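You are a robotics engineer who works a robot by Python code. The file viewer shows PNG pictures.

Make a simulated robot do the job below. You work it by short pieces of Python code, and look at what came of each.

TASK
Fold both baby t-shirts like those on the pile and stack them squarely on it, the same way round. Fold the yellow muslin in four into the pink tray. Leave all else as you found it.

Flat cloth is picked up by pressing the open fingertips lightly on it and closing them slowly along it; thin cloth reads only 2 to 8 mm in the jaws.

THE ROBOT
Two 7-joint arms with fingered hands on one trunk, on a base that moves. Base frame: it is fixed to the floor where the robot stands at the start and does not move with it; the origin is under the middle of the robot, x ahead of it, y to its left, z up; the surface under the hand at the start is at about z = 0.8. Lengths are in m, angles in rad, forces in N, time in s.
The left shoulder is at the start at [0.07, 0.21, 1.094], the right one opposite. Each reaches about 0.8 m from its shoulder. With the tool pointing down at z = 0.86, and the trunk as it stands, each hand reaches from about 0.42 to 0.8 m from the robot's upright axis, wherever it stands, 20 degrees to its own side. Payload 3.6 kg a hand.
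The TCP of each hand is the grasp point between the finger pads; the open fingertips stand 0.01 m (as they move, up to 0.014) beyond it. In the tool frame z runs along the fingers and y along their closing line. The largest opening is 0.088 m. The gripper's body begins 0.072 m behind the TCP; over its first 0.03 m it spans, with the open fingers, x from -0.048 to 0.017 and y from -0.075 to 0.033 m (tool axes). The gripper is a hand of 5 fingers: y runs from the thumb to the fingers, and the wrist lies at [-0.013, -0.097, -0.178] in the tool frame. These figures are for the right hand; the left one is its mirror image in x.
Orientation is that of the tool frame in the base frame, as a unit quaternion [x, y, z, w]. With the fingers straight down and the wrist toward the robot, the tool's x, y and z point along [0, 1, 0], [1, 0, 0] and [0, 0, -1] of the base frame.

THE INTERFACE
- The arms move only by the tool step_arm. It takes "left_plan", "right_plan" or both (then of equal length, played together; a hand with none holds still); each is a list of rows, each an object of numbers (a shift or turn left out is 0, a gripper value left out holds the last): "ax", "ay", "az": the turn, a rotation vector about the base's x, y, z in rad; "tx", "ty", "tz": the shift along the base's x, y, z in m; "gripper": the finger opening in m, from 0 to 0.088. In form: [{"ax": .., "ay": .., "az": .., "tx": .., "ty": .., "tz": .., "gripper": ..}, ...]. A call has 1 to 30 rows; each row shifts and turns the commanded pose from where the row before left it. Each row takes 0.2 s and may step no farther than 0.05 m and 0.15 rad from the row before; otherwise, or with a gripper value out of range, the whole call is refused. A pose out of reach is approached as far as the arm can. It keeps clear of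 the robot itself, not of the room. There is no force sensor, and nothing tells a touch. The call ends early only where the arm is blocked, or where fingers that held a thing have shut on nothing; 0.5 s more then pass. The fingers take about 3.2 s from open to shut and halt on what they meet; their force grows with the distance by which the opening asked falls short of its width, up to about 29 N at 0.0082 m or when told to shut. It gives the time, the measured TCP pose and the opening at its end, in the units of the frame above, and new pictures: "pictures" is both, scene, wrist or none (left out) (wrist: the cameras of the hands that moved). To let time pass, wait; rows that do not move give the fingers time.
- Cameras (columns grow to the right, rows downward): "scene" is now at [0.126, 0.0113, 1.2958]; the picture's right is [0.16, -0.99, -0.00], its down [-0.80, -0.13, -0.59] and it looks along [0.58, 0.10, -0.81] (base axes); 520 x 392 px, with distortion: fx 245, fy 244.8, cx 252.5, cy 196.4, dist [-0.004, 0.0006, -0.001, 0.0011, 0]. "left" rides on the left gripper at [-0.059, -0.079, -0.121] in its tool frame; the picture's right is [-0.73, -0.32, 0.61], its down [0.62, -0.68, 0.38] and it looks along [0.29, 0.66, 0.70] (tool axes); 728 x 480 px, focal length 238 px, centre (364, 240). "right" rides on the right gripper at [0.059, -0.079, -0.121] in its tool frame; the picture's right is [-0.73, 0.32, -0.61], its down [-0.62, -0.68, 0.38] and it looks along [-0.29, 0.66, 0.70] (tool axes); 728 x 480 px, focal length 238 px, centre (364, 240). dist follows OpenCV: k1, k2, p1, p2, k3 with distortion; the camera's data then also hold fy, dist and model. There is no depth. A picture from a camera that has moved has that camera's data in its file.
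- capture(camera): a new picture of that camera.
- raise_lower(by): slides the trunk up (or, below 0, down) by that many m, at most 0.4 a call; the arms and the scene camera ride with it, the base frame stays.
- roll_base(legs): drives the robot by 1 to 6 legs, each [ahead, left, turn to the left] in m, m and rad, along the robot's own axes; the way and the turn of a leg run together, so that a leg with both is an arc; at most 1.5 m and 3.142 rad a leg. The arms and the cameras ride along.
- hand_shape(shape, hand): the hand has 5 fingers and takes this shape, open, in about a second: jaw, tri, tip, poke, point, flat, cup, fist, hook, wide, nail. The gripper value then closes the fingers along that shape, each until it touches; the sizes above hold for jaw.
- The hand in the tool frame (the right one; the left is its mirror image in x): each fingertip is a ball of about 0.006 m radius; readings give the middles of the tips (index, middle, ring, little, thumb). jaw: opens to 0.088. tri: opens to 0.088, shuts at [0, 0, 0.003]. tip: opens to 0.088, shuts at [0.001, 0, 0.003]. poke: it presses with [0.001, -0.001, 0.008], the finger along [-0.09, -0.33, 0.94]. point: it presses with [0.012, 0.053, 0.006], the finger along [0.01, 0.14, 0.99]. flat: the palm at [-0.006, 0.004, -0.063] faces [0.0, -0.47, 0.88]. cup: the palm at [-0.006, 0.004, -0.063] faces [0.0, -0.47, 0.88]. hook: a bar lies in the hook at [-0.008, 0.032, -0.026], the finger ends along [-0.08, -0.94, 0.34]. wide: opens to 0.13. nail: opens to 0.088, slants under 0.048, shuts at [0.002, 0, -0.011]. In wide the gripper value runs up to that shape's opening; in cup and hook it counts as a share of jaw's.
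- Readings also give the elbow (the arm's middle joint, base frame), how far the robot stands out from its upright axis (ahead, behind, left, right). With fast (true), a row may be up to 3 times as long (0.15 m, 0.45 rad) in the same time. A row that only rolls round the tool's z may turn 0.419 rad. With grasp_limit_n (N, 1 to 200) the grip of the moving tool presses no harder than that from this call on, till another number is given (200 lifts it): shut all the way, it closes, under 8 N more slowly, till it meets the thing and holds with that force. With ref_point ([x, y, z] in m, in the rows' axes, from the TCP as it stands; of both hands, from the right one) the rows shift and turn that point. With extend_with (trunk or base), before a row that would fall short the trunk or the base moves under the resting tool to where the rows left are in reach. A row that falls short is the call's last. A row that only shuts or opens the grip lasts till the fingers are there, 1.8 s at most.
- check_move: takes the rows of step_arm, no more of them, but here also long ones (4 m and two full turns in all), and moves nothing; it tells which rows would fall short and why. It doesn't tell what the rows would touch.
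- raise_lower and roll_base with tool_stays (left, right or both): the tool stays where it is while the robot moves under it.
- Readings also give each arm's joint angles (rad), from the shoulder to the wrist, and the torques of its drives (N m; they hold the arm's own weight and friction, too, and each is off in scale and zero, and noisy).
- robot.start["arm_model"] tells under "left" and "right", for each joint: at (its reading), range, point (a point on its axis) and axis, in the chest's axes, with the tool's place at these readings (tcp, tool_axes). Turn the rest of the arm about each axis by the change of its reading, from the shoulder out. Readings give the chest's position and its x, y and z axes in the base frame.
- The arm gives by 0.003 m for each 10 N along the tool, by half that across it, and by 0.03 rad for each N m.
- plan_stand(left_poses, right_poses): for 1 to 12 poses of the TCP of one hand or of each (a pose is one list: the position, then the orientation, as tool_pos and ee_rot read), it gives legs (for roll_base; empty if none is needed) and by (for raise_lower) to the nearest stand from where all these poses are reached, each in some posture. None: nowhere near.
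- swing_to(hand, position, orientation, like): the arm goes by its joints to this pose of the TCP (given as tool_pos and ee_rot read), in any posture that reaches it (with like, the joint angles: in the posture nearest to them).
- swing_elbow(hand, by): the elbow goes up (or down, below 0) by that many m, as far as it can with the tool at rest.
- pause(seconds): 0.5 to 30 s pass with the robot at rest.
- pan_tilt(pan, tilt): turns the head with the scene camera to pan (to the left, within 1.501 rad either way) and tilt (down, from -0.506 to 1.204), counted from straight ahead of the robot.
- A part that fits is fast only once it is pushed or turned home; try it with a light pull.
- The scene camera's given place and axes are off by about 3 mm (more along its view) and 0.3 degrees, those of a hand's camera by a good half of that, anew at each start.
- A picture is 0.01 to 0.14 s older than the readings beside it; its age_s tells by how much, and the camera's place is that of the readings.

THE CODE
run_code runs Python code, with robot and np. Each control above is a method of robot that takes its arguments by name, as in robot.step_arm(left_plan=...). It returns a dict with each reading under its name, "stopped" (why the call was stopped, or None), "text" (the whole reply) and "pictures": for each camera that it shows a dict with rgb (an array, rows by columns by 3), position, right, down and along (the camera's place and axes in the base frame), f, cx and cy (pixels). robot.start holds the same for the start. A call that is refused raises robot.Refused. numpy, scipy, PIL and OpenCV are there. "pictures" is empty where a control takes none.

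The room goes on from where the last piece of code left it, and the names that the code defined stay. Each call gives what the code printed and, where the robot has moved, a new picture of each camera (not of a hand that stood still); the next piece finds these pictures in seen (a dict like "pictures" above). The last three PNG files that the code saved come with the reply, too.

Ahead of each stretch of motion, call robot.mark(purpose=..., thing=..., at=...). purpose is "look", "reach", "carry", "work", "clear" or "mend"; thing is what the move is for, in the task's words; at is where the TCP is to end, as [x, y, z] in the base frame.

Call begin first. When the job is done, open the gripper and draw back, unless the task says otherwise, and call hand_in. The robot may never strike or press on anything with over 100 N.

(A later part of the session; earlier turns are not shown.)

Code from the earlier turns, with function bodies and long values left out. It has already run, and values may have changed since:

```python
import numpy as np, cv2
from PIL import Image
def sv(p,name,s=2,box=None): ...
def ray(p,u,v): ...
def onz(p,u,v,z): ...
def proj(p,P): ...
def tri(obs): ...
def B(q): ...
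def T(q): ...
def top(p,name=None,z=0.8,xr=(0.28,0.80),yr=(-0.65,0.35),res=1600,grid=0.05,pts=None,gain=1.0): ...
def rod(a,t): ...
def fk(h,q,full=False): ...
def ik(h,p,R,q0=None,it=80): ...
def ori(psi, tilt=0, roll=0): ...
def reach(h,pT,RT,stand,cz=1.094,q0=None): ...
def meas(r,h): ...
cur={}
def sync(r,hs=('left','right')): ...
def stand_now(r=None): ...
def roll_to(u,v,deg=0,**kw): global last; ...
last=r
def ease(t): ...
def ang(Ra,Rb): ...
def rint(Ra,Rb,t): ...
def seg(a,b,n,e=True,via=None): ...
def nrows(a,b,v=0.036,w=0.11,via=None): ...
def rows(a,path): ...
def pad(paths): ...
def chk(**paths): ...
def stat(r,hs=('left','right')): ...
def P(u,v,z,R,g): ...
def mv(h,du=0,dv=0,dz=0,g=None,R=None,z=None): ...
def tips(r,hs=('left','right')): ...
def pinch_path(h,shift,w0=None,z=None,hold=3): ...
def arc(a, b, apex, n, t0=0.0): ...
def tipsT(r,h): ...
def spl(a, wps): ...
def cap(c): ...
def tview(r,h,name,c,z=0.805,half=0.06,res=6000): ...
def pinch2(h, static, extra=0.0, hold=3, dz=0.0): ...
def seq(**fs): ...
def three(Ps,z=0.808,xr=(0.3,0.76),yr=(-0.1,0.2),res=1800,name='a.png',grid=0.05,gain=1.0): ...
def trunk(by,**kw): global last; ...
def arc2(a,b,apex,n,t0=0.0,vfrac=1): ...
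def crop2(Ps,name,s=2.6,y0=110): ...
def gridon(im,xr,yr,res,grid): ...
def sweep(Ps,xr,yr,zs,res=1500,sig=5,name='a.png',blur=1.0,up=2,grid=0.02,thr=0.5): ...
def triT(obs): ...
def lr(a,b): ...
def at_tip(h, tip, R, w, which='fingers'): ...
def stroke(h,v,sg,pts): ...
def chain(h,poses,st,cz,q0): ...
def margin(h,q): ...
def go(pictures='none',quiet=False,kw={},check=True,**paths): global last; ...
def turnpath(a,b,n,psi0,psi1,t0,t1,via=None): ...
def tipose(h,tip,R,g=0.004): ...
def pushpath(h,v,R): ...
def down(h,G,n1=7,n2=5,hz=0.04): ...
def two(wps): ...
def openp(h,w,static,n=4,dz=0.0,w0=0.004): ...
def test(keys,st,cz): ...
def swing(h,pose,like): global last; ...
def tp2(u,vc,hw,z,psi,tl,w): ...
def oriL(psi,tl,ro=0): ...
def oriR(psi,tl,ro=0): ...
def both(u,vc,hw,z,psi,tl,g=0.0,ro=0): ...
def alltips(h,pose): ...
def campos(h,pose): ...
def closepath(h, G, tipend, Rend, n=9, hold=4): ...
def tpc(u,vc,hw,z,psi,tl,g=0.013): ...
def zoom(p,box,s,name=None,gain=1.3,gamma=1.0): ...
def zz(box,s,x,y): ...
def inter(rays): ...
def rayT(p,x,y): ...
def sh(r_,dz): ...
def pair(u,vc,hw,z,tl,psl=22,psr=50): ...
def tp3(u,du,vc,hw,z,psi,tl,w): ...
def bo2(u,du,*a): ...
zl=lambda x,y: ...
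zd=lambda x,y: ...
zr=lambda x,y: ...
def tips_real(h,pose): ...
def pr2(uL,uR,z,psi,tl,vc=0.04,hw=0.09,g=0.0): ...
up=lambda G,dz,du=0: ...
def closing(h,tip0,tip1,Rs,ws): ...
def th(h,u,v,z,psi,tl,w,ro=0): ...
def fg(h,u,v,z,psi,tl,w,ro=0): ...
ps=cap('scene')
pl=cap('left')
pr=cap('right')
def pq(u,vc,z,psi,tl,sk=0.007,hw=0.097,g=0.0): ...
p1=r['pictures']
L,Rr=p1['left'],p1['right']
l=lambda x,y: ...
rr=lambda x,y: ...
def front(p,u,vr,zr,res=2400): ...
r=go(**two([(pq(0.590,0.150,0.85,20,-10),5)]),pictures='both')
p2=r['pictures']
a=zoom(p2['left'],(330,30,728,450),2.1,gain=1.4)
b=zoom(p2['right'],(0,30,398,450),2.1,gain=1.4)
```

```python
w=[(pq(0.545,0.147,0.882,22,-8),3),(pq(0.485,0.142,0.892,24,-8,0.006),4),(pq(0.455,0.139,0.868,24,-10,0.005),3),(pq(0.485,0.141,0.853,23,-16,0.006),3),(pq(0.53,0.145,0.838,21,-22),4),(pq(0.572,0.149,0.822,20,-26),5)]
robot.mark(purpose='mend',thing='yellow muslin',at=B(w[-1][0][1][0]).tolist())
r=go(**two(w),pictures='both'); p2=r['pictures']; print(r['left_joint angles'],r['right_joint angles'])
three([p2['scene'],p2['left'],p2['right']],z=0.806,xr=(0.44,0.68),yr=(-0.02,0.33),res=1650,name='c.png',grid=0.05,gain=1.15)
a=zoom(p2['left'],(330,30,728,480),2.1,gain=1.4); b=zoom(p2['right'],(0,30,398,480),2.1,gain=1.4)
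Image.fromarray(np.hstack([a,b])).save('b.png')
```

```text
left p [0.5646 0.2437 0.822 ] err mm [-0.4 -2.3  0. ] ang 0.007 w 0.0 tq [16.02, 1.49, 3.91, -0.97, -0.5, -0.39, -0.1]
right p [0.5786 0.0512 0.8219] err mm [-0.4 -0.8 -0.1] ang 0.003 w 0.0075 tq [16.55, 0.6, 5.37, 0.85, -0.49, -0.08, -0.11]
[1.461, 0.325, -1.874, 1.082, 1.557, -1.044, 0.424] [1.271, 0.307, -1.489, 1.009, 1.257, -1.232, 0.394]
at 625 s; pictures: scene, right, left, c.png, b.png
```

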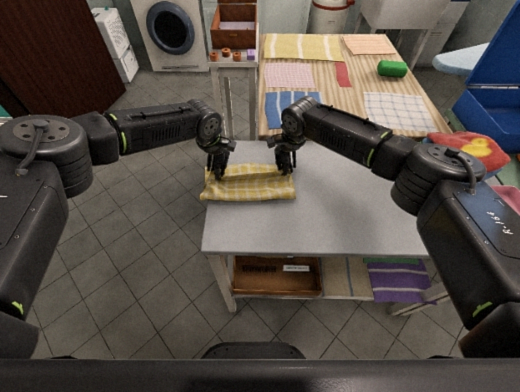

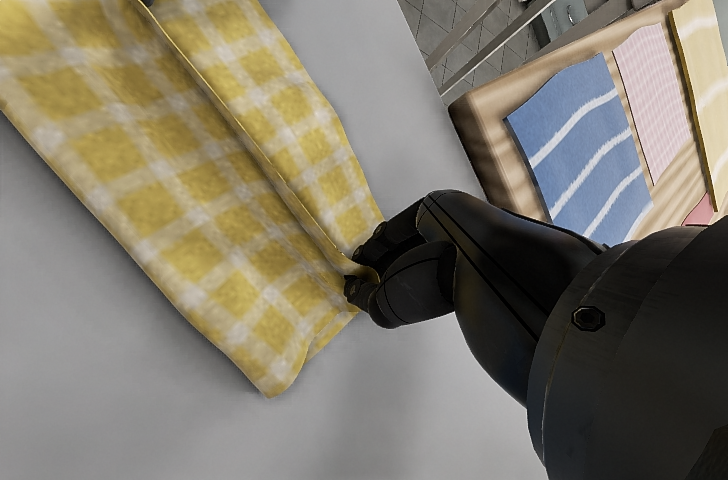

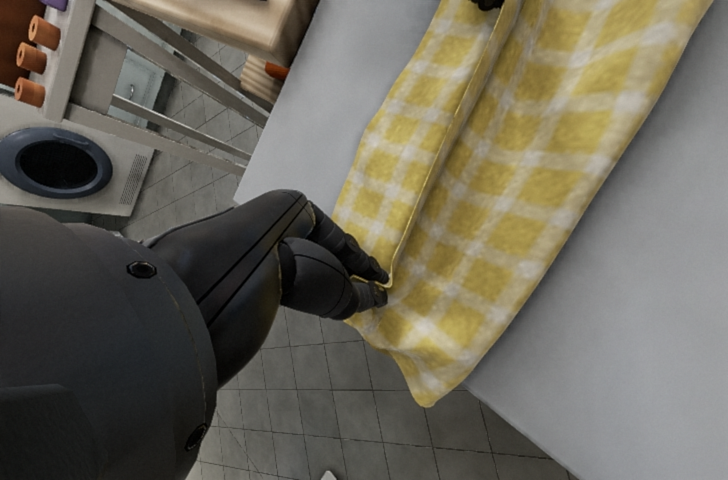

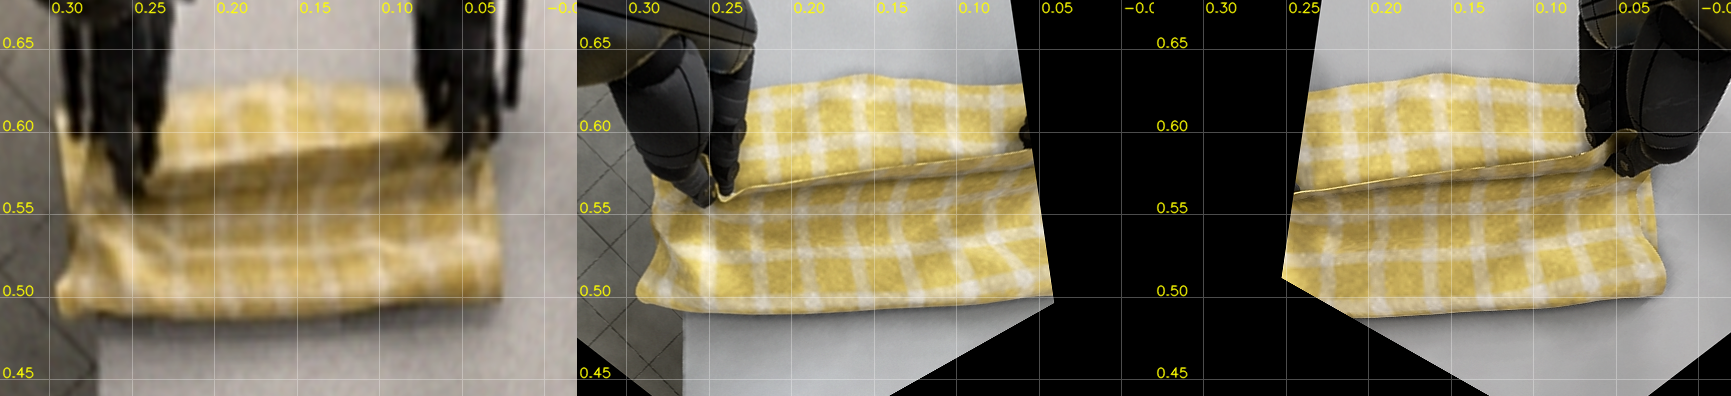

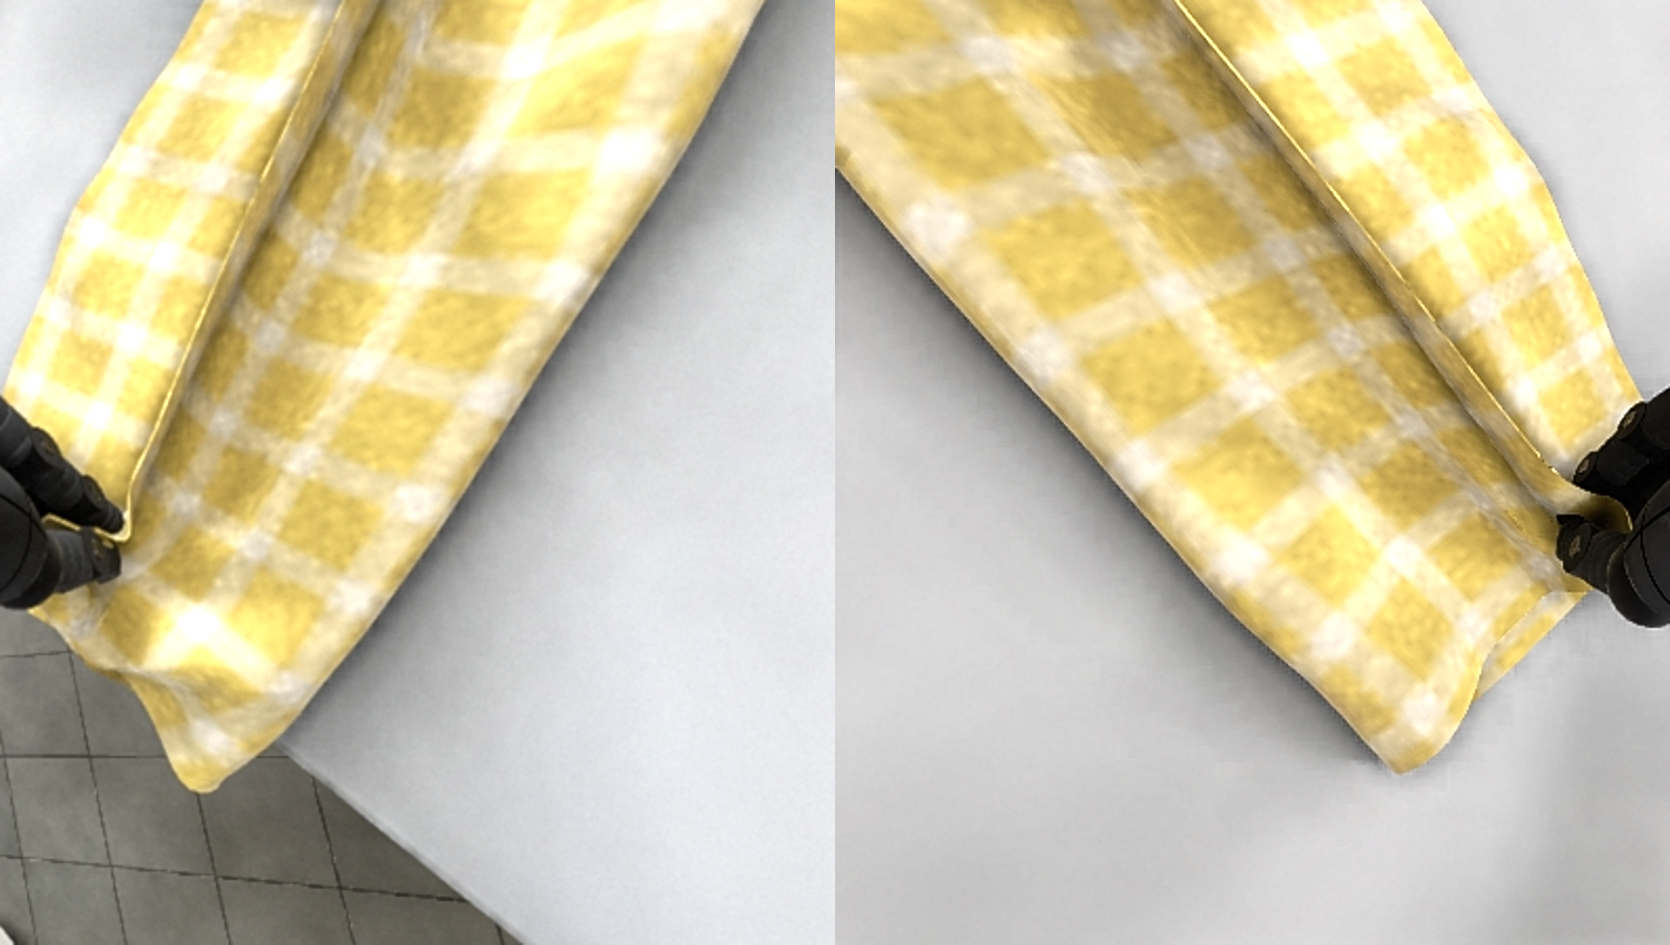

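```python
def tq(u,z,psi,tl,w,vc=0.150,hw=0.099,sk=0.006): return th('left',u-sk,vc+hw,z,psi,tl,w),th('right',u+sk,vc-hw,z,psi,tl,w)
s0=pq(0.587,0.150,0.821,19,-26,0.006)
print(tips_real('left',s0[0])[[0,4]].tolist())
s1=tq(0.583,0.823,17,-18,0.022); s2=tq(0.588,0.818,15,-8,0.04); s3=tq(0.606,0.814,14,0,0.04); s4=tq(0.612,0.85,20,4,0.04)
for s in (s1,s2,s3): print(tips_real('left',s[0])[[0,4]].tolist())
pp=two([(s0,3),(s1,4),(s2,3),(s3,4),(s4,4)])
robot.mark(purpose='clear',thing='yellow muslin',at=B(s4[1][0]).tolist())
r=go(**pp,pictures='both'); p2=r['pictures']; print(r['left_joint angles'],r['right_joint angles'])
three([p2['scene'],p2['left'],p2['right']],z=0.805,xr=(0.44,0.68),yr=(-0.02,0.33),res=1650,name='c.png',grid=0.05,gain=1.15)
a=zoom(p2['left'],(330,30,728,480),2.1,gain=1.2); b=zoom(p2['right'],(0,30,398,480),2.1,gain=1.2)
Image.fromarray(np.hstack([a,b])).save('b.png')
```

```text
[[0.5822, 0.2418, 0.8149], [0.5744, 0.2501, 0.821]]
[[0.6057, 0.2355, 0.8104], [0.5769, 0.2499, 0.8219]]
[[0.63, 0.2315, 0.8085], [0.582, 0.2498, 0.8168]]
[[0.6491, 0.2321, 0.8117], [0.6002, 0.2498, 0.8128]]
left p [0.6307 0.2379 0.8539] err mm [-0.  -2.1  0.1] ang 0.006 w 0.0394 tq [16.22, 0.28, 5.6, -0.6, -0.16, 0.28, -0.01]
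right p [0.6424 0.0585 0.8531] err mm [-0.3 -1.5 -0.7] ang 0.004 w 0.0396 tq [16.89, -0.84, 6.69, 1.97, -0.12, 0.36, 0.0]
[1.515, 0.456, -1.953, 1.299, 1.049, -0.585, 0.869] [1.25, 0.464, -1.497, 1.253, 0.887, -0.801, 0.672]
at 629 s; pictures: scene, right, left, c.png, b.png
```

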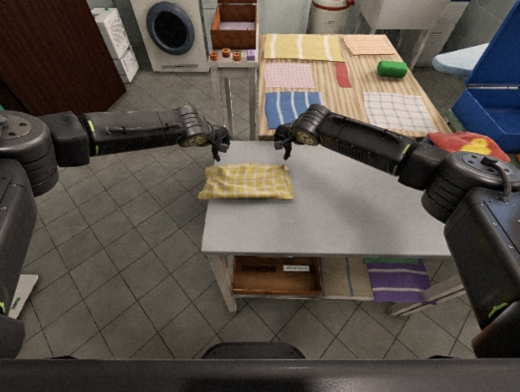

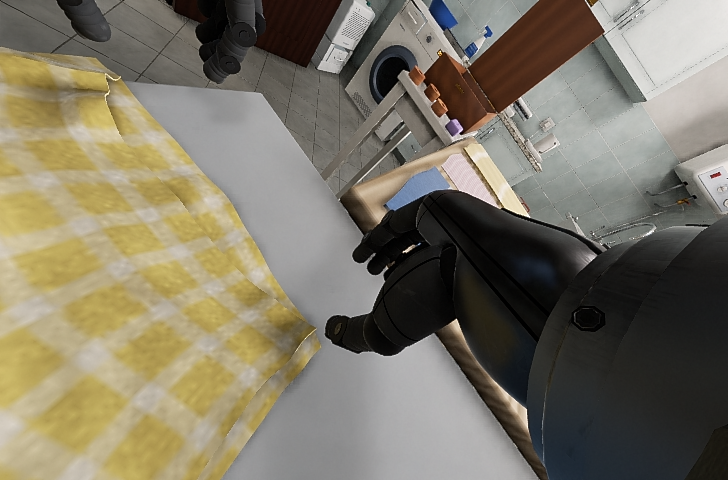

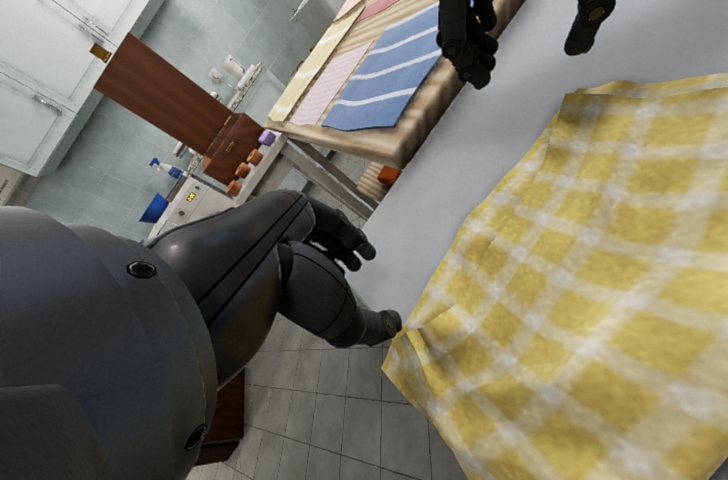

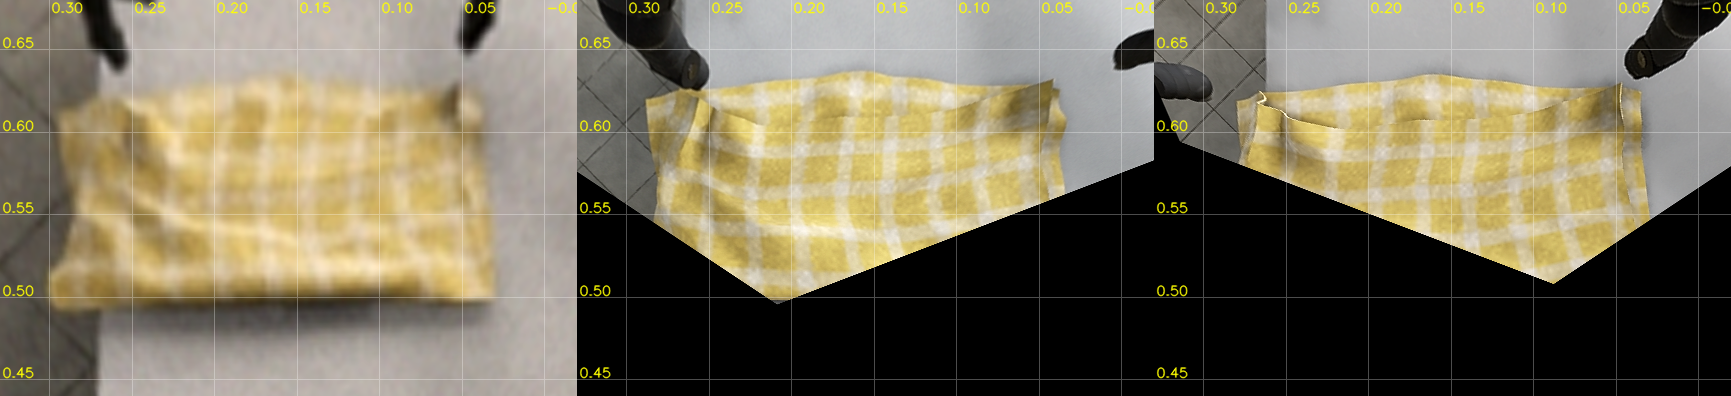

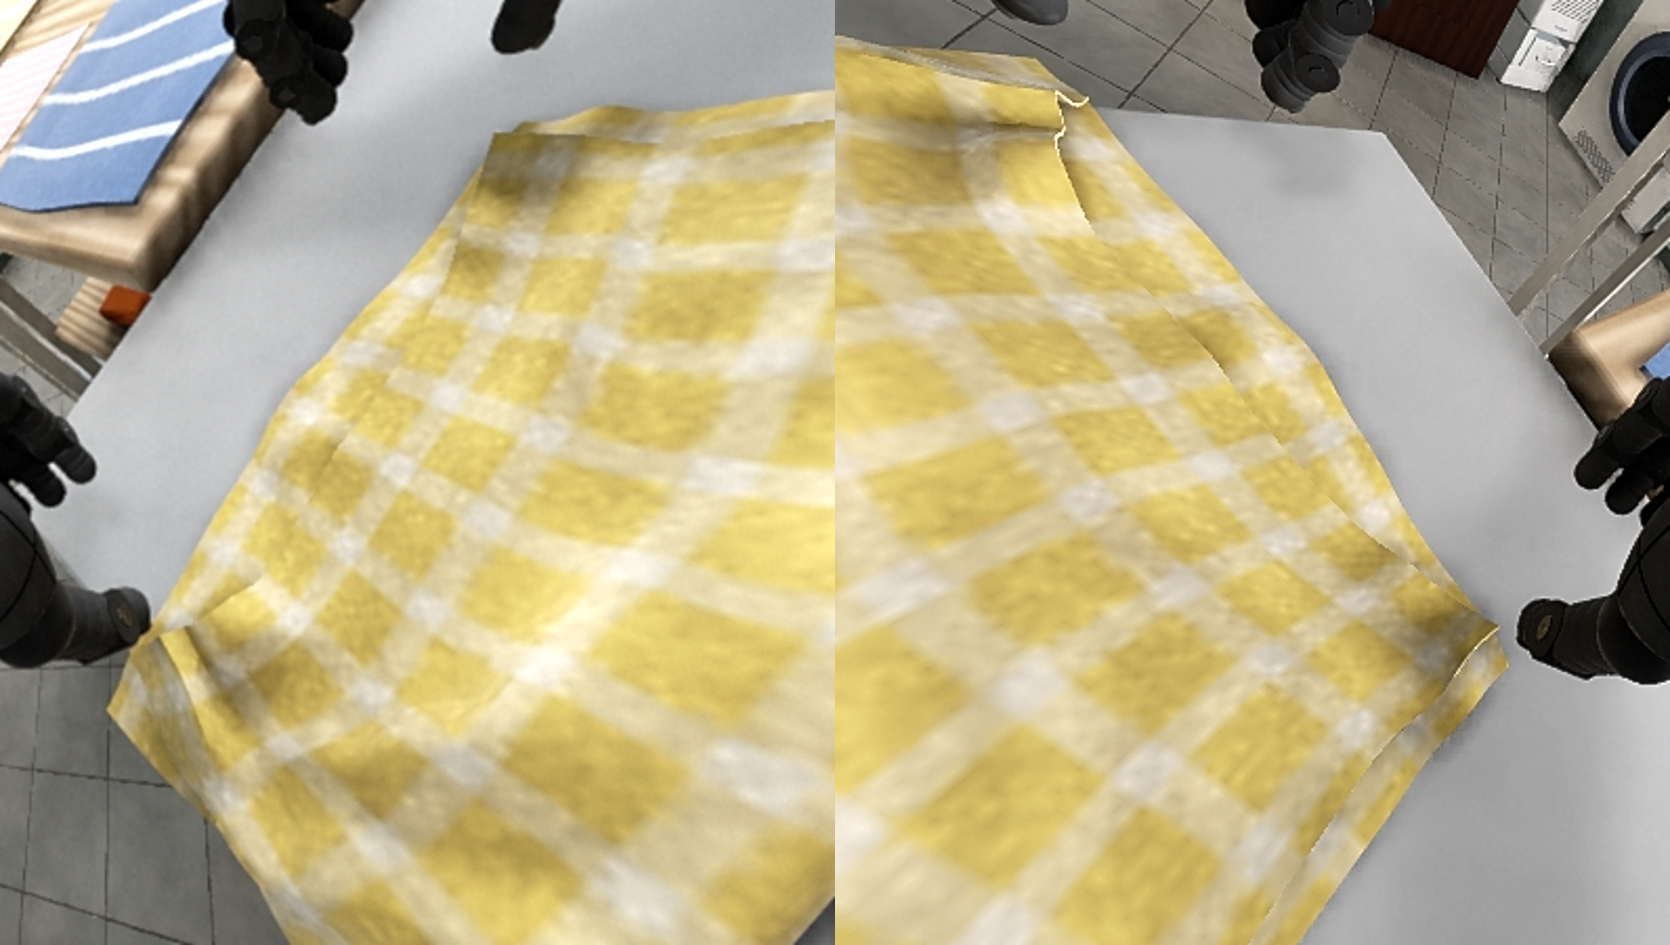

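```python
S,L,Rr=p2['scene'],p2['left'],p2['right']
print('D',triT([(L,330+108/2.1,30+710/2.1),(Rr,(1035-835)/2.1,30+58/2.1)]))
print('A',triT([(L,330+160/2.1,30+635/2.1),(Rr,(1088-835)/2.1,30+100/2.1)]))
zoom(S,(190,150,260,210),14,'a.png',gain=1.2)
print(last['left_joint angles'],last['right_joint angles'],last['chest position'])
```

```text
D (array([0.624 , 0.2924, 0.7946]), np.float64(0.7))
A (array([0.6174, 0.2535, 0.8138]), np.float64(3.5))
[1.515, 0.456, -1.953, 1.299, 1.049, -0.585, 0.869] [1.25, 0.464, -1.497, 1.253, 0.887, -0.801, 0.672] [-0.055, 0.1249, 1.1668]
at 629 s; pictures: a.png
```

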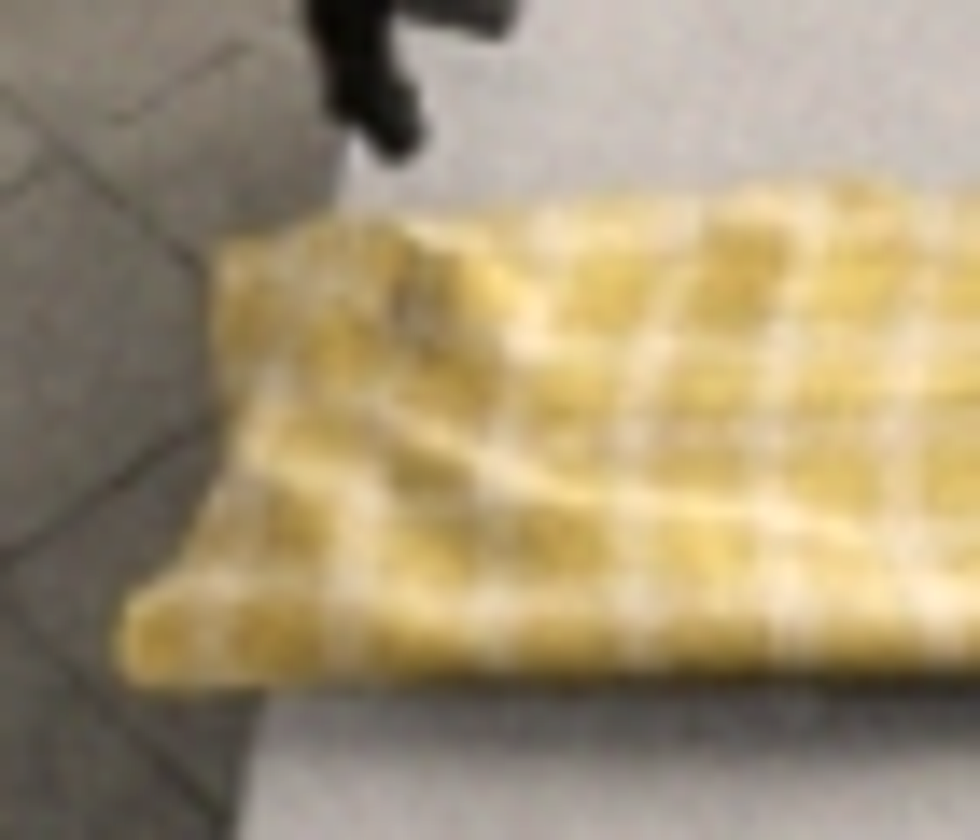

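```python
zoom(L,(360,290,480,440),7,'a.png',gain=1.3)
def follow(h,poses,stand,q0,cz=1.166,n=8):
    q=np.array(q0,float); out=[]
    for a,b in zip(poses[:-1],poses[1:]):
        for t in np.linspace(0,1,n+1)[1:]:
            q,e=reach(h,a[0]+(b[0]-a[0])*t,rint(a[1],b[1],t),stand,cz,q)
        out.append((np.round(q,2).tolist(),round(e,4)))
    return out
RL=lambda psi,tl,ro=0: oriL(psi,tl,ro); 
for st in ((0.02,0.22,0),(0.03,0.25,0),(0.02,0.30,-15),(0.0,0.2,0)):
    d=np.array([st[0]+0.028,st[1]-0.134,0])
    l=[(cur['left'][0]+d,cur['left'][1],0),P(0.505,0.285,0.80,oriL(65,22,-10),0),P(0.51,0.17,0.90,oriL(65,0,-10),0),P(0.51,0.075,0.825,oriL(65,-20,-10),0)]
    r_=[(cur['right'][0]+d,cur['right'][1],0),P(0.60,0.278,0.805,oriR(75,-20,8),0),P(0.60,0.17,0.90,oriR(75,0,8),0),P(0.60,0.075,0.825,oriR(75,20,8),0)]
    print(st); 
    for x in follow('left',l,st,last['left_joint angles']): print('  L',x)
    for x in follow('right',r_,st,last['right_joint angles']): print('  R',x)
```

```text
(0.02, 0.22, 0)
  L ([1.12, 0.84, -1.79, 1.83, 0.16, -0.16, 0.82], np.float64(0.0))
  L ([1.84, 0.26, -2.19, 1.8, 1.06, -0.48, 0.74], np.float64(0.0001))
  L ([1.62, -0.26, -2.19, 1.13, 1.67, -0.76, 0.21], np.float64(0.0001))
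  R ([1.26, -0.31, -1.45, 0.15, 1.63, -1.19, -0.86], np.float64(0.0063))
  R ([1.41, -0.09, -2.19, 0.06, 2.83, -1.38, -1.26], np.float64(0.0487))
  R ([1.18, 0.18, -1.76, 0.06, 2.83, -1.38, -1.73], np.float64(0.0362))
(0.03, 0.25, 0)
  L ([1.1, 0.78, -1.78, 1.86, 0.09, -0.25, 0.9], np.float64(0.0))
  L ([1.79, 0.21, -2.11, 1.78, 1.04, -0.57, 0.75], np.float64(0.0001))
  L ([1.56, -0.32, -2.12, 1.03, 1.62, -0.84, 0.21], np.float64(0.0001))
  R ([1.25, -0.06, -1.5, 0.58, 1.61, -1.19, -0.67], np.float64(0.0001))
  R ([1.24, 0.53, -1.29, 1.23, 1.79, -1.15, -0.72], np.float64(0.0))
  R ([0.93, 0.64, -1.04, 0.97, 2.13, -1.16, -1.38], np.float64(0.0))
(0.02, 0.3, -15)
  L ([1.06, 0.97, -1.79, 1.98, -0.23, -0.42, 1.27], np.float64(0.0))
  L ([1.75, 0.43, -2.08, 1.87, 0.92, -0.71, 0.9], np.float64(0.0))
  L ([1.55, -0.11, -2.08, 1.12, 1.51, -0.88, 0.37], np.float64(0.0001))
  R ([1.25, -0.37, -1.47, 0.1, 1.63, -1.21, -1.02], np.float64(0.0465))
  R ([1.32, 0.05, -1.29, 0.61, 1.85, -1.32, -1.09], np.float64(0.0))
  R ([1.21, 0.07, -1.36, 0.12, 2.35, -1.38, -1.74], np.float64(0.0191))
(0.0, 0.2, 0)
  L ([1.18, 0.85, -1.84, 1.75, 0.28, -0.07, 0.73], np.float64(0.0))
  L ([1.93, 0.23, -2.33, 1.76, 1.14, -0.33, 0.72], np.float64(0.0001))
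  L ([1.67, -0.25, -2.29, 1.11, 1.83, -0.69, 0.11], np.float64(0.0001))
  R ([1.26, -0.36, -1.45, 0.09, 1.64, -1.16, -0.88], np.float64(0.0285))
  R ([1.42, -0.11, -2.16, 0.06, 2.8, -1.38, -1.25], np.float64(0.03))
  R ([1.2, 0.15, -1.76, 0.06, 2.83, -1.38, -1.71], np.float64(0.0185))
at 629 s; pictures: a.png
```

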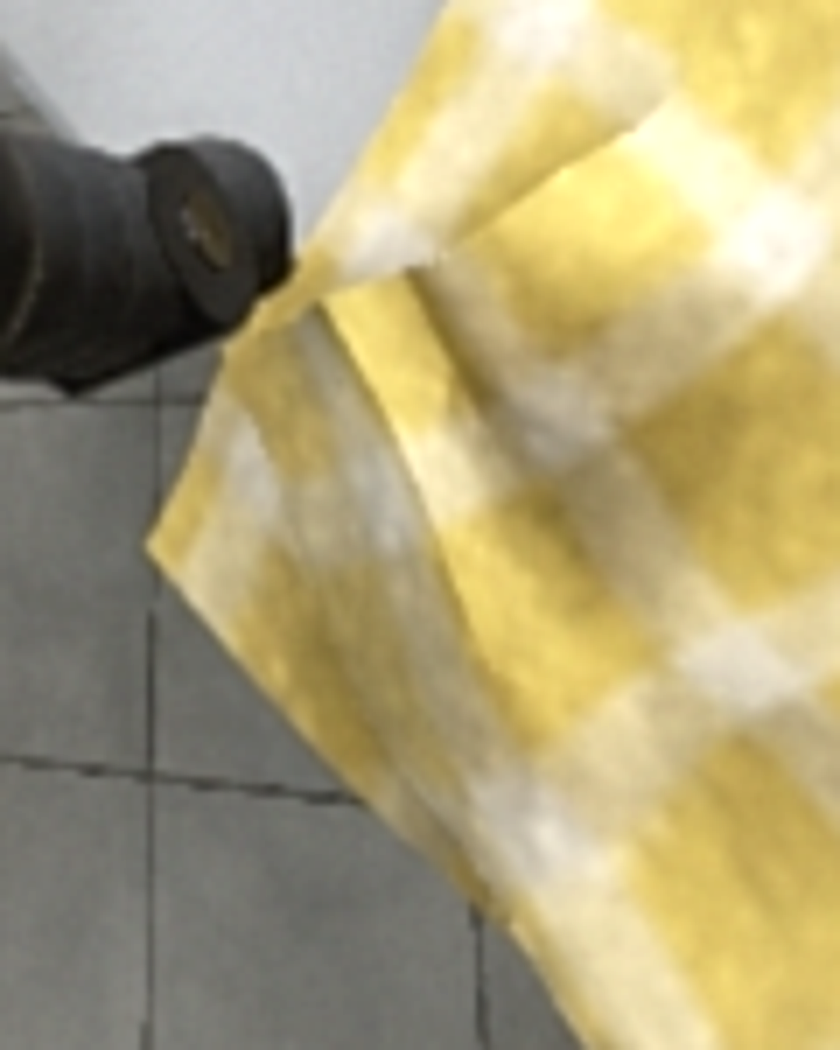

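```python
robot.mark(purpose='reach',thing='yellow muslin',at=B([0.60,0.28,0.81]).tolist())
r=roll_to(0.04,0.26,1.0)
print(cur['left'][0],cur['right'][0])
ps=cap('scene'); pl=cap('left'); pr=cap('right')
three([ps,pl,pr],z=0.805,xr=(0.44,0.68),yr=(0.0,0.35),res=1650,name='c.png',grid=0.05,gain=1.1)
```

```text
stand [0.0441 0.2615 1.0886] None
[0.6988383  0.36268069 0.8528    ] [0.71051133 0.18363315 0.8528    ]
at 630 s; pictures: scene, right, left, c.png
```

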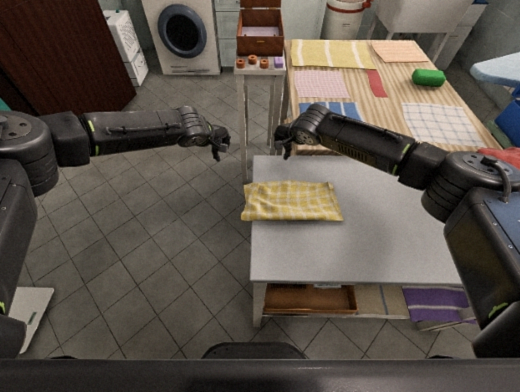

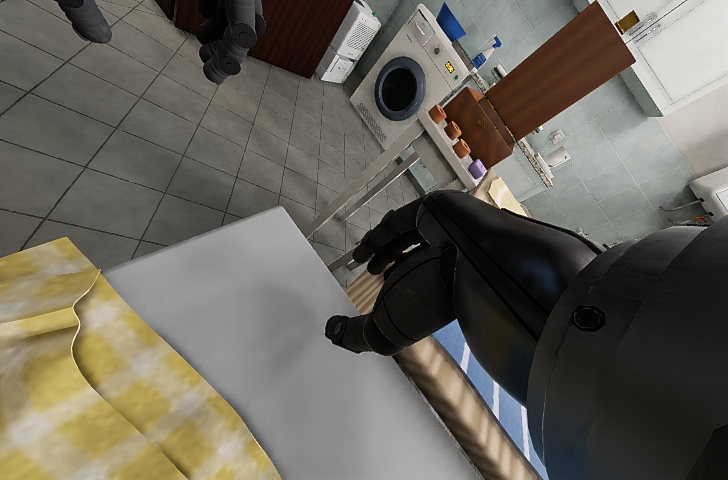

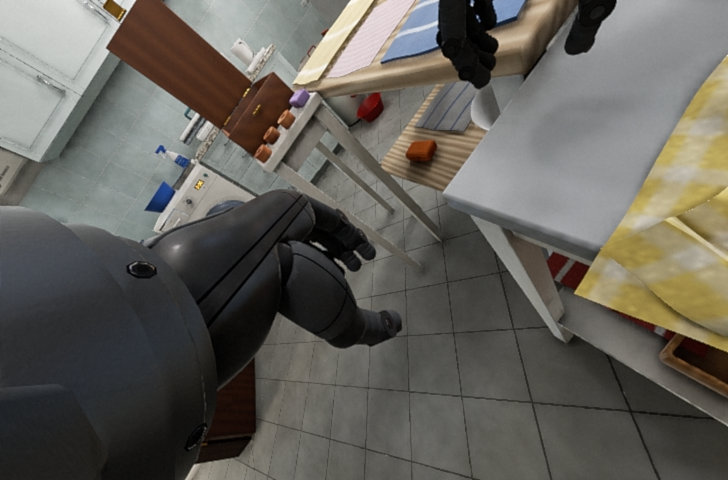

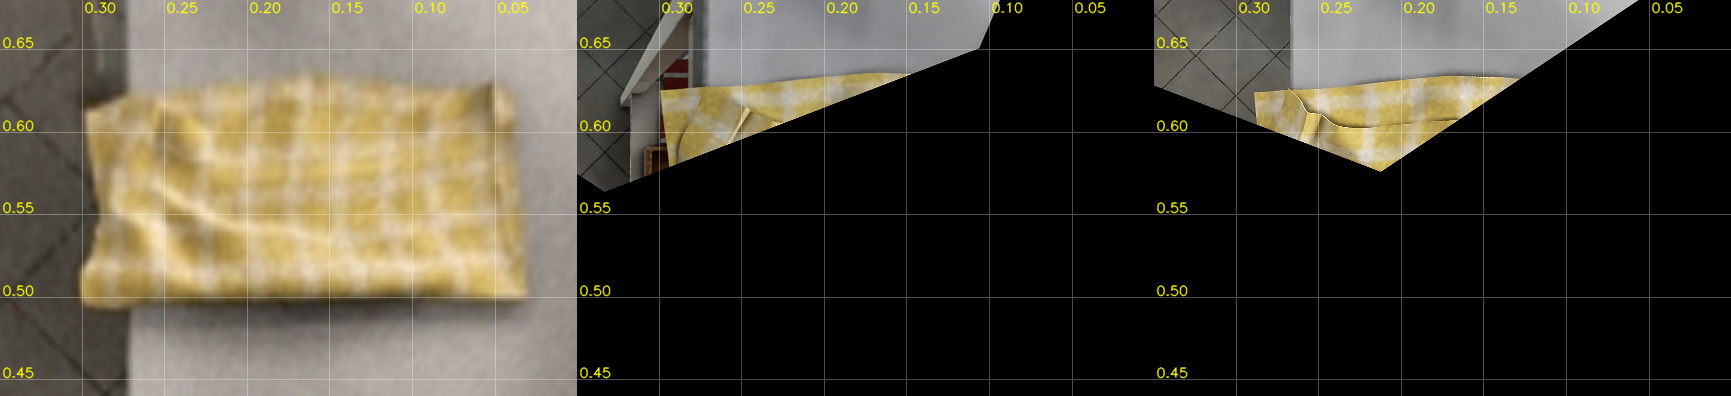

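```python
def hpts(h,pose):
    p,R,w=pose; w=max(w,0.004); sx=1 if h=='right' else -1; out=[]
    def cap_(a,b,r):
        for t in np.linspace(0,1,6): out.append(np.r_[np.array(a)*(1-t)+np.array(b)*t,r])
    for xk,xt,zt in ((0.010,0.0045,0.004),(-0.007,-0.009,0.0025),(-0.023,-0.023,0),(-0.038,-0.036,-0.010)):
        k=(xk,0.018,-0.088); m=((xk+xt)/2,w/2*0.65+0.030,-0.036+zt); t=(xt,w/2+0.006,zt)
        cap_(k,m,0.009); cap_(m,t,0.007)
    cap_((0.0,-0.04,-0.095),(0.003,-w/2*0.7-0.026,-0.035),0.014); cap_((0.003,-w/2*0.7-0.026,-0.035),(0,-w/2-0.006,0.003),0.008)
    for x in (0.002,-0.015,-0.033): cap_((x,0.015,-0.09),(x*0.5-0.006,-0.05,-0.135),0.017)
    cap_((-0.013,-0.06,-0.14),(-0.013,-0.097,-0.178),0.04)
    out.append([0.065,-0.087,-0.13,0.022])
    o=np.array(out); o[:,0]*=sx; return p+o[:,:3]@R.T,o[:,3]
def gap(Lp,Rp):
    a,ra=hpts('left',Lp); b,rb=hpts('right',Rp)
    D=np.linalg.norm(a[:,None]-b[None],axis=2)-ra[:,None]-rb[None]; i,j=np.unravel_index(D.argmin(),D.shape); return round(D.min(),4),a[i].round(3).tolist(),b[j].round(3).tolist()
st=stand_now()
for pl_,rl,pr_,rr_ in ((55,-12,75,8),(65,-12,80,8),(70,-14,85,10),(60,-14,65,10)):
    La=th('left',0.492,0.315,0.786,pl_,30,0.042,rl); Lb=th('left',0.508,0.281,0.787,pl_,30,0.042,rl); Lc=th('left',0.510,0.273,0.810,pl_,20,0.006,rl)
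    Ra=fg('right',0.604,0.318,0.787,pr_,-30,0.044,rr_); Rb=fg('right',0.600,0.282,0.787,pr_,-30,0.044,rr_); Rc=fg('right',0.599,0.270,0.810,pr_,-20,0.006,rr_)
    Le=P(0.513,0.075,0.826,oriL(pl_,-15,rl),0); Re=P(0.594,0.075,0.826,oriR(pr_,15,rr_),0)
    print(pl_,pr_,gap(La,Ra),gap(Lb,Rb),gap(Lc,Rc),gap(Le,Re))
    for x in follow('left',[cur['left'],La,Lc,P(0.513,0.18,0.88,oriL(pl_,5,rl),0),Le],st,last['left_joint angles']): print('  L',x)
    for x in follow('right',[cur['right'],Ra,Rc,P(0.594,0.18,0.88,oriR(pr_,-5,rr_),0),Re],st,last['right_joint angles']): print('  R',x)
```

```text
55 75 (np.float64(0.041), [0.537, 0.303, 0.845], [0.594, 0.278, 0.855]) (np.float64(0.0245), [0.553, 0.269, 0.846], [0.59, 0.242, 0.855]) (np.float64(0.0346), [0.543, 0.271, 0.876], [0.596, 0.25, 0.871]) (np.float64(0.0112), [0.56, 0.054, 0.869], [0.587, 0.04, 0.853])
  L ([0.87, 0.79, -1.64, 1.95, -0.45, -0.46, 1.31], np.float64(0.0001))
  L ([1.16, 0.64, -1.84, 1.95, -0.02, -0.63, 1.13], np.float64(0.0))
  L ([1.51, 0.27, -1.89, 1.86, 0.66, -0.88, 0.96], np.float64(0.0))
  L ([1.43, -0.28, -1.92, 1.12, 1.2, -0.98, 0.53], np.float64(0.0001))
  R ([1.26, -0.14, -1.57, 0.52, 1.55, -1.3, -0.57], np.float64(0.0001))
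  R ([1.25, 0.17, -1.51, 0.96, 1.57, -1.19, -0.5], np.float64(0.0001))
  R ([1.23, 0.58, -1.35, 1.33, 1.71, -1.14, -0.61], np.float64(0.0))
  R ([0.92, 0.77, -1.1, 1.16, 2.09, -1.09, -1.26], np.float64(0.0))
65 80 (np.float64(0.0446), [0.535, 0.295, 0.845], [0.597, 0.278, 0.855]) (np.float64(0.0265), [0.551, 0.261, 0.846], [0.593, 0.242, 0.855]) (np.float64(0.0352), [0.542, 0.266, 0.876], [0.598, 0.25, 0.871]) (np.float64(0.0149), [0.556, 0.046, 0.869], [0.591, 0.034, 0.864])
  L ([0.85, 0.81, -1.57, 1.89, -0.28, -0.21, 1.07], np.float64(0.0001))
  L ([1.22, 0.66, -1.89, 1.9, 0.06, -0.41, 1.02], np.float64(0.0))
  L ([1.67, 0.25, -2.06, 1.83, 0.72, -0.62, 0.93], np.float64(0.0))
  L ([1.58, -0.33, -2.13, 1.14, 1.47, -0.76, 0.38], np.float64(0.0001))
  R ([1.27, -0.18, -1.57, 0.45, 1.56, -1.31, -0.69], np.float64(0.0002))
  R ([1.25, 0.15, -1.51, 0.92, 1.59, -1.22, -0.6], np.float64(0.0001))
  R ([1.23, 0.55, -1.34, 1.28, 1.75, -1.18, -0.72], np.float64(0.0))
  R ([0.95, 0.73, -1.11, 1.08, 2.1, -1.19, -1.35], np.float64(0.0))
70 85 (np.float64(0.0513), [0.533, 0.291, 0.839], [0.602, 0.277, 0.855]) (np.float64(0.0327), [0.547, 0.257, 0.847], [0.598, 0.241, 0.855]) (np.float64(0.0396), [0.541, 0.267, 0.86], [0.599, 0.248, 0.859]) (np.float64(0.023), [0.551, 0.042, 0.87], [0.594, 0.039, 0.853])
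  L ([0.86, 0.82, -1.57, 1.87, -0.23, -0.13, 0.98], np.float64(0.0))
  L ([1.25, 0.66, -1.91, 1.88, 0.05, -0.34, 0.97], np.float64(0.0))
  L ([1.72, 0.22, -2.13, 1.83, 0.7, -0.53, 0.92], np.float64(0.0))
  L ([1.66, -0.37, -2.24, 1.16, 1.57, -0.65, 0.31], np.float64(0.0001))
  R ([1.27, -0.3, -1.55, 0.19, 1.6, -1.35, -0.9], np.float64(0.0024))
  R ([1.25, 0.1, -1.5, 0.82, 1.63, -1.27, -0.73], np.float64(0.0002))
  R ([1.23, 0.5, -1.33, 1.19, 1.8, -1.27, -0.83], np.float64(0.0))
  R ([1.0, 0.65, -1.12, 0.94, 2.11, -1.33, -1.43], np.float64(0.0))
60 65 (np.float64(0.0359), [0.538, 0.299, 0.831], [0.583, 0.276, 0.823]) (np.float64(0.0184), [0.549, 0.254, 0.821], [0.578, 0.239, 0.815]) (np.float64(0.0334), [0.541, 0.268, 0.876], [0.591, 0.25, 0.859]) (np.float64(0.0066), [0.557, 0.049, 0.87], [0.582, 0.035, 0.863])
  L ([0.85, 0.8, -1.61, 1.93, -0.44, -0.38, 1.23], np.float64(0.0001))
  L ([1.18, 0.65, -1.86, 1.94, -0.02, -0.56, 1.08], np.float64(0.0))
  L ([1.56, 0.27, -1.95, 1.86, 0.66, -0.81, 0.92], np.float64(0.0))
  L ([1.48, -0.29, -1.99, 1.14, 1.24, -0.92, 0.47], np.float64(0.0001))
  R ([1.25, -0.1, -1.54, 0.57, 1.53, -1.29, -0.37], np.float64(0.0001))
  R ([1.24, 0.2, -1.49, 1.0, 1.53, -1.17, -0.29], np.float64(0.0001))
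  R ([1.21, 0.61, -1.34, 1.39, 1.65, -1.07, -0.4], np.float64(0.0))
  R ([0.87, 0.83, -1.08, 1.28, 2.05, -0.95, -1.09], np.float64(0.0))
at 630 s; pictures: none, as the robot has not moved
```

```python
La=th('left',0.490,0.320,0.786,58,30,0.042,-13); Ra=fg('right',0.603,0.320,0.792,76,-27,0.048,7)
print(tips_real('left',La).tolist()); print(tips_real('right',Ra).tolist())
pl_=spl(cur['left'],[((La[0]+[0.03,0.03,0.04],rint(cur['left'][1],La[1],0.7),0.042),9),(La,5)])
pr_=spl(cur['right'],[((Ra[0]+[0.01,-0.008,0.04],rint(cur['right'][1],Ra[1],0.8),0.048),10),(Ra,4)])
print(min(gap(a,b)[0] for a,b in zip(pl_,pr_)))
robot.mark(purpose='reach',thing='yellow muslin',at=B(Ra[0]).tolist())
r=go(left=pl_,right=pr_,pictures='both'); p2=r['pictures']; print(r['left_joint angles'],r['right_joint angles'])
print(tipsT(r,'left').tolist(),tipsT(r,'right').tolist())
crop2([(p2,'left'),(p2,'right')],'a.png',y0=150)
```

```text
[[0.5122, 0.2771, 0.81], [0.5218, 0.2855, 0.8143], [0.5317, 0.2941, 0.8199], [0.5379, 0.3051, 0.8311], [0.4912, 0.3201, 0.7851]]
[[0.5964, 0.3207, 0.7919], [0.6095, 0.3179, 0.7919], [0.6235, 0.3158, 0.7924], [0.6389, 0.3161, 0.7995], [0.5888, 0.268, 0.8194]]
0.0425
left p [0.5004 0.3007 0.802 ] err mm [-1.4  0.3  0.6] ang 0.004 w 0.0409 tq [9.65, 2.66, 4.77, 3.51, -0.25, -0.06, 0.07]
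right p [0.5949 0.2951 0.8085] err mm [-0.4 -0.8  0. ] ang 0.008 w 0.0462 tq [16.46, -1.98, 5.02, 1.94, 0.18, 0.12, -0.01]
[0.864, 0.829, -1.635, 1.965, -0.485, -0.414, 1.299] [1.251, -0.026, -1.515, 0.74, 1.492, -1.272, -0.501]
[[0.5093, 0.2776, 0.8112], [0.5223, 0.2858, 0.8142], [0.5303, 0.2942, 0.8201], [0.5367, 0.3038, 0.8319], [0.4889, 0.3193, 0.7863]] [[0.596, 0.3207, 0.7937], [0.6097, 0.3162, 0.792], [0.6237, 0.3147, 0.7924], [0.6386, 0.3161, 0.7988], [0.5879, 0.2683, 0.8214]]
at 634 s; pictures: scene, right, left, a.png
```

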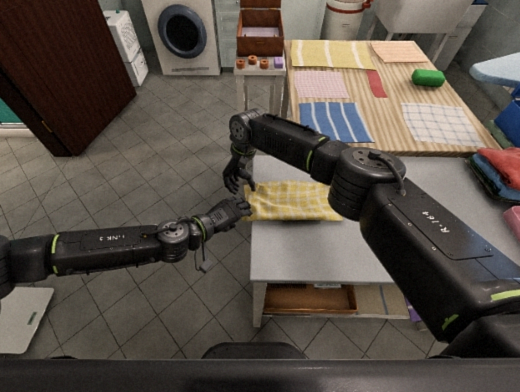

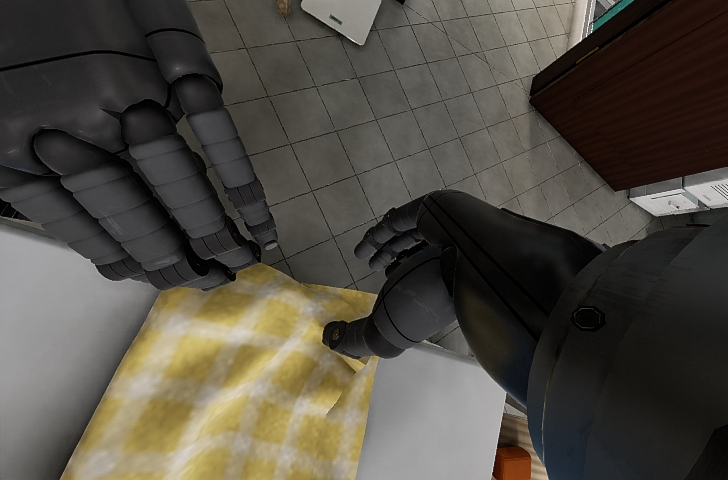

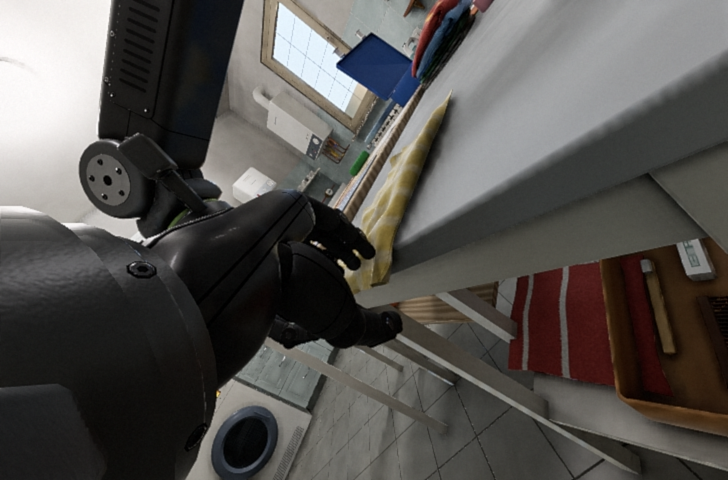

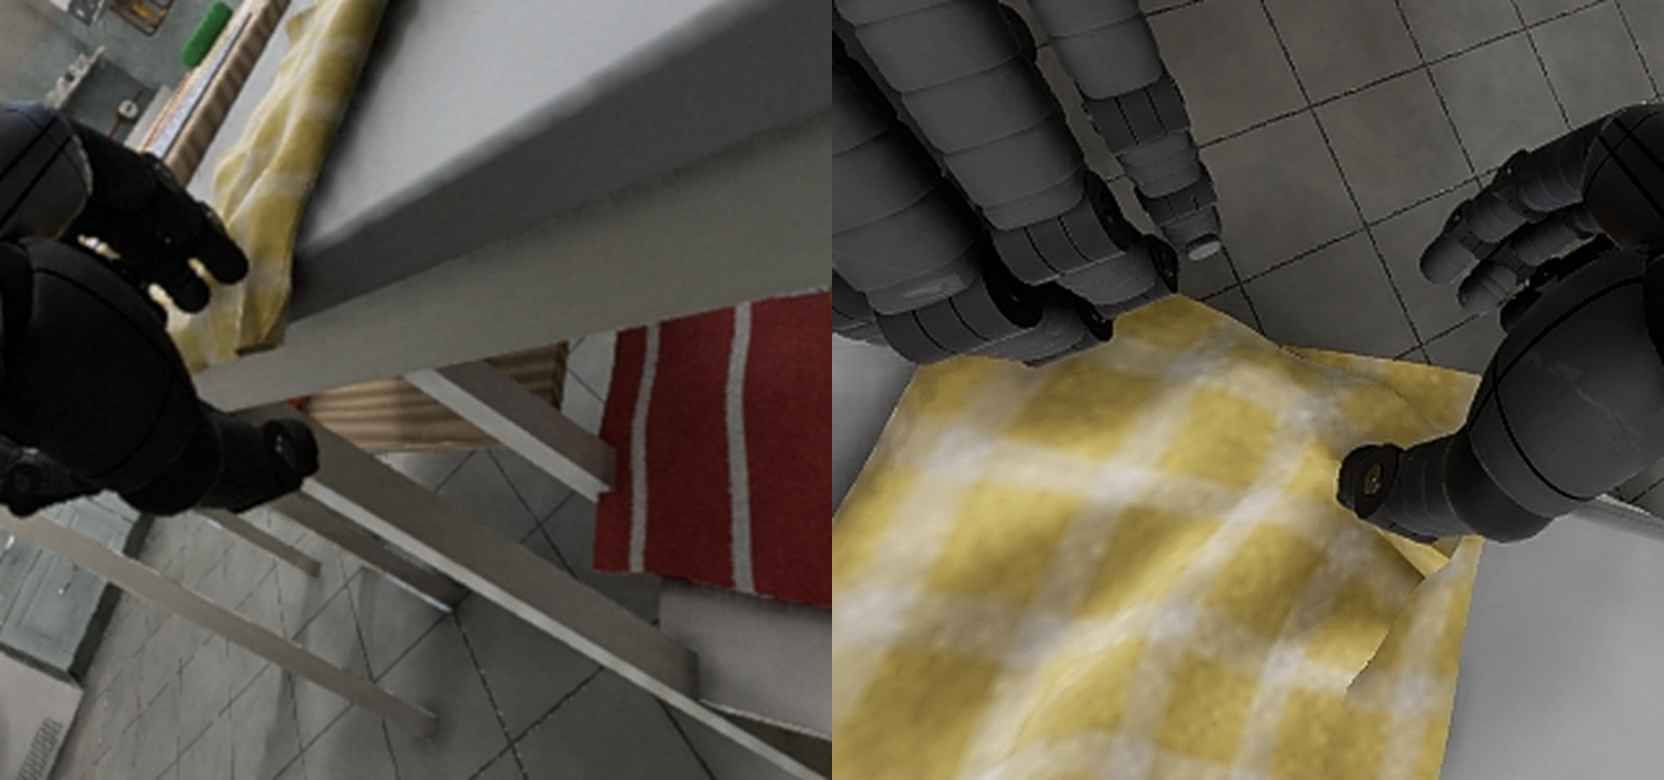

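```python
L,Rr,S=p2['left'],p2['right'],p2['scene']
def hit(p,x,y,ax,val):
    o,d=rayT(p,x,y); t=(val-o[ax])/d[ax]; return (o+t*d).round(4)
try:
    for u in (0.494,0.50,0.506): print('fold end',hit(L,388.5,282.7,0,u))
    for u in (0.51,0.52,0.53): print('fold end 2',hit(L,372,285,0,u))
    for u in (0.58,0.60,0.624): print('edge',hit(L,355,294,0,u))
    for z in (0.785,0.795,0.805): print('R: edge',hit(Rr,128+(1290-832)/2.6,150+345/2.6,2,z),hit(Rr,128+(1478-832)/2.6,150+376/2.6,2,z),hit(Rr,128+(1180-832)/2.6,150+295/2.6,2,z),hit(Rr,128+(1390-832)/2.6,150+395/2.6,2,z))
except Exception as e: print(e, rayT(L,388,282))
zoom(L,(320,210,430,340),7,'a.png',gain=1.9)
top(Rr,'b.png',z=0.802,xr=(0.47,0.66),yr=(0.2,0.33),res=5000,grid=0.01,gain=1.3)
```

```text
fold end [0.494  0.2962 0.7944]
fold end [0.5    0.2933 0.7917]
fold end [0.506  0.2904 0.789 ]
fold end 2 [0.51   0.2967 0.798 ]
fold end 2 [0.52   0.2924 0.7943]
fold end 2 [0.53   0.2882 0.7905]
edge [0.58   0.2843 0.7843]
edge [0.6    0.2774 0.778 ]
edge [0.624  0.2691 0.7704]
R: edge [0.5666 0.2857 0.785 ] [0.6204 0.2936 0.785 ] [0.5363 0.2892 0.785 ] [0.5971 0.2811 0.785 ]
R: edge [0.5657 0.2861 0.795 ] [0.6164 0.2935 0.795 ] [0.5372 0.2894 0.795 ] [0.5944 0.2818 0.795 ]
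R: edge [0.5648 0.2865 0.805 ] [0.6123 0.2934 0.805 ] [0.538  0.2895 0.805 ] [0.5917 0.2824 0.805 ]
at 634 s; pictures: a.png, b.png
```

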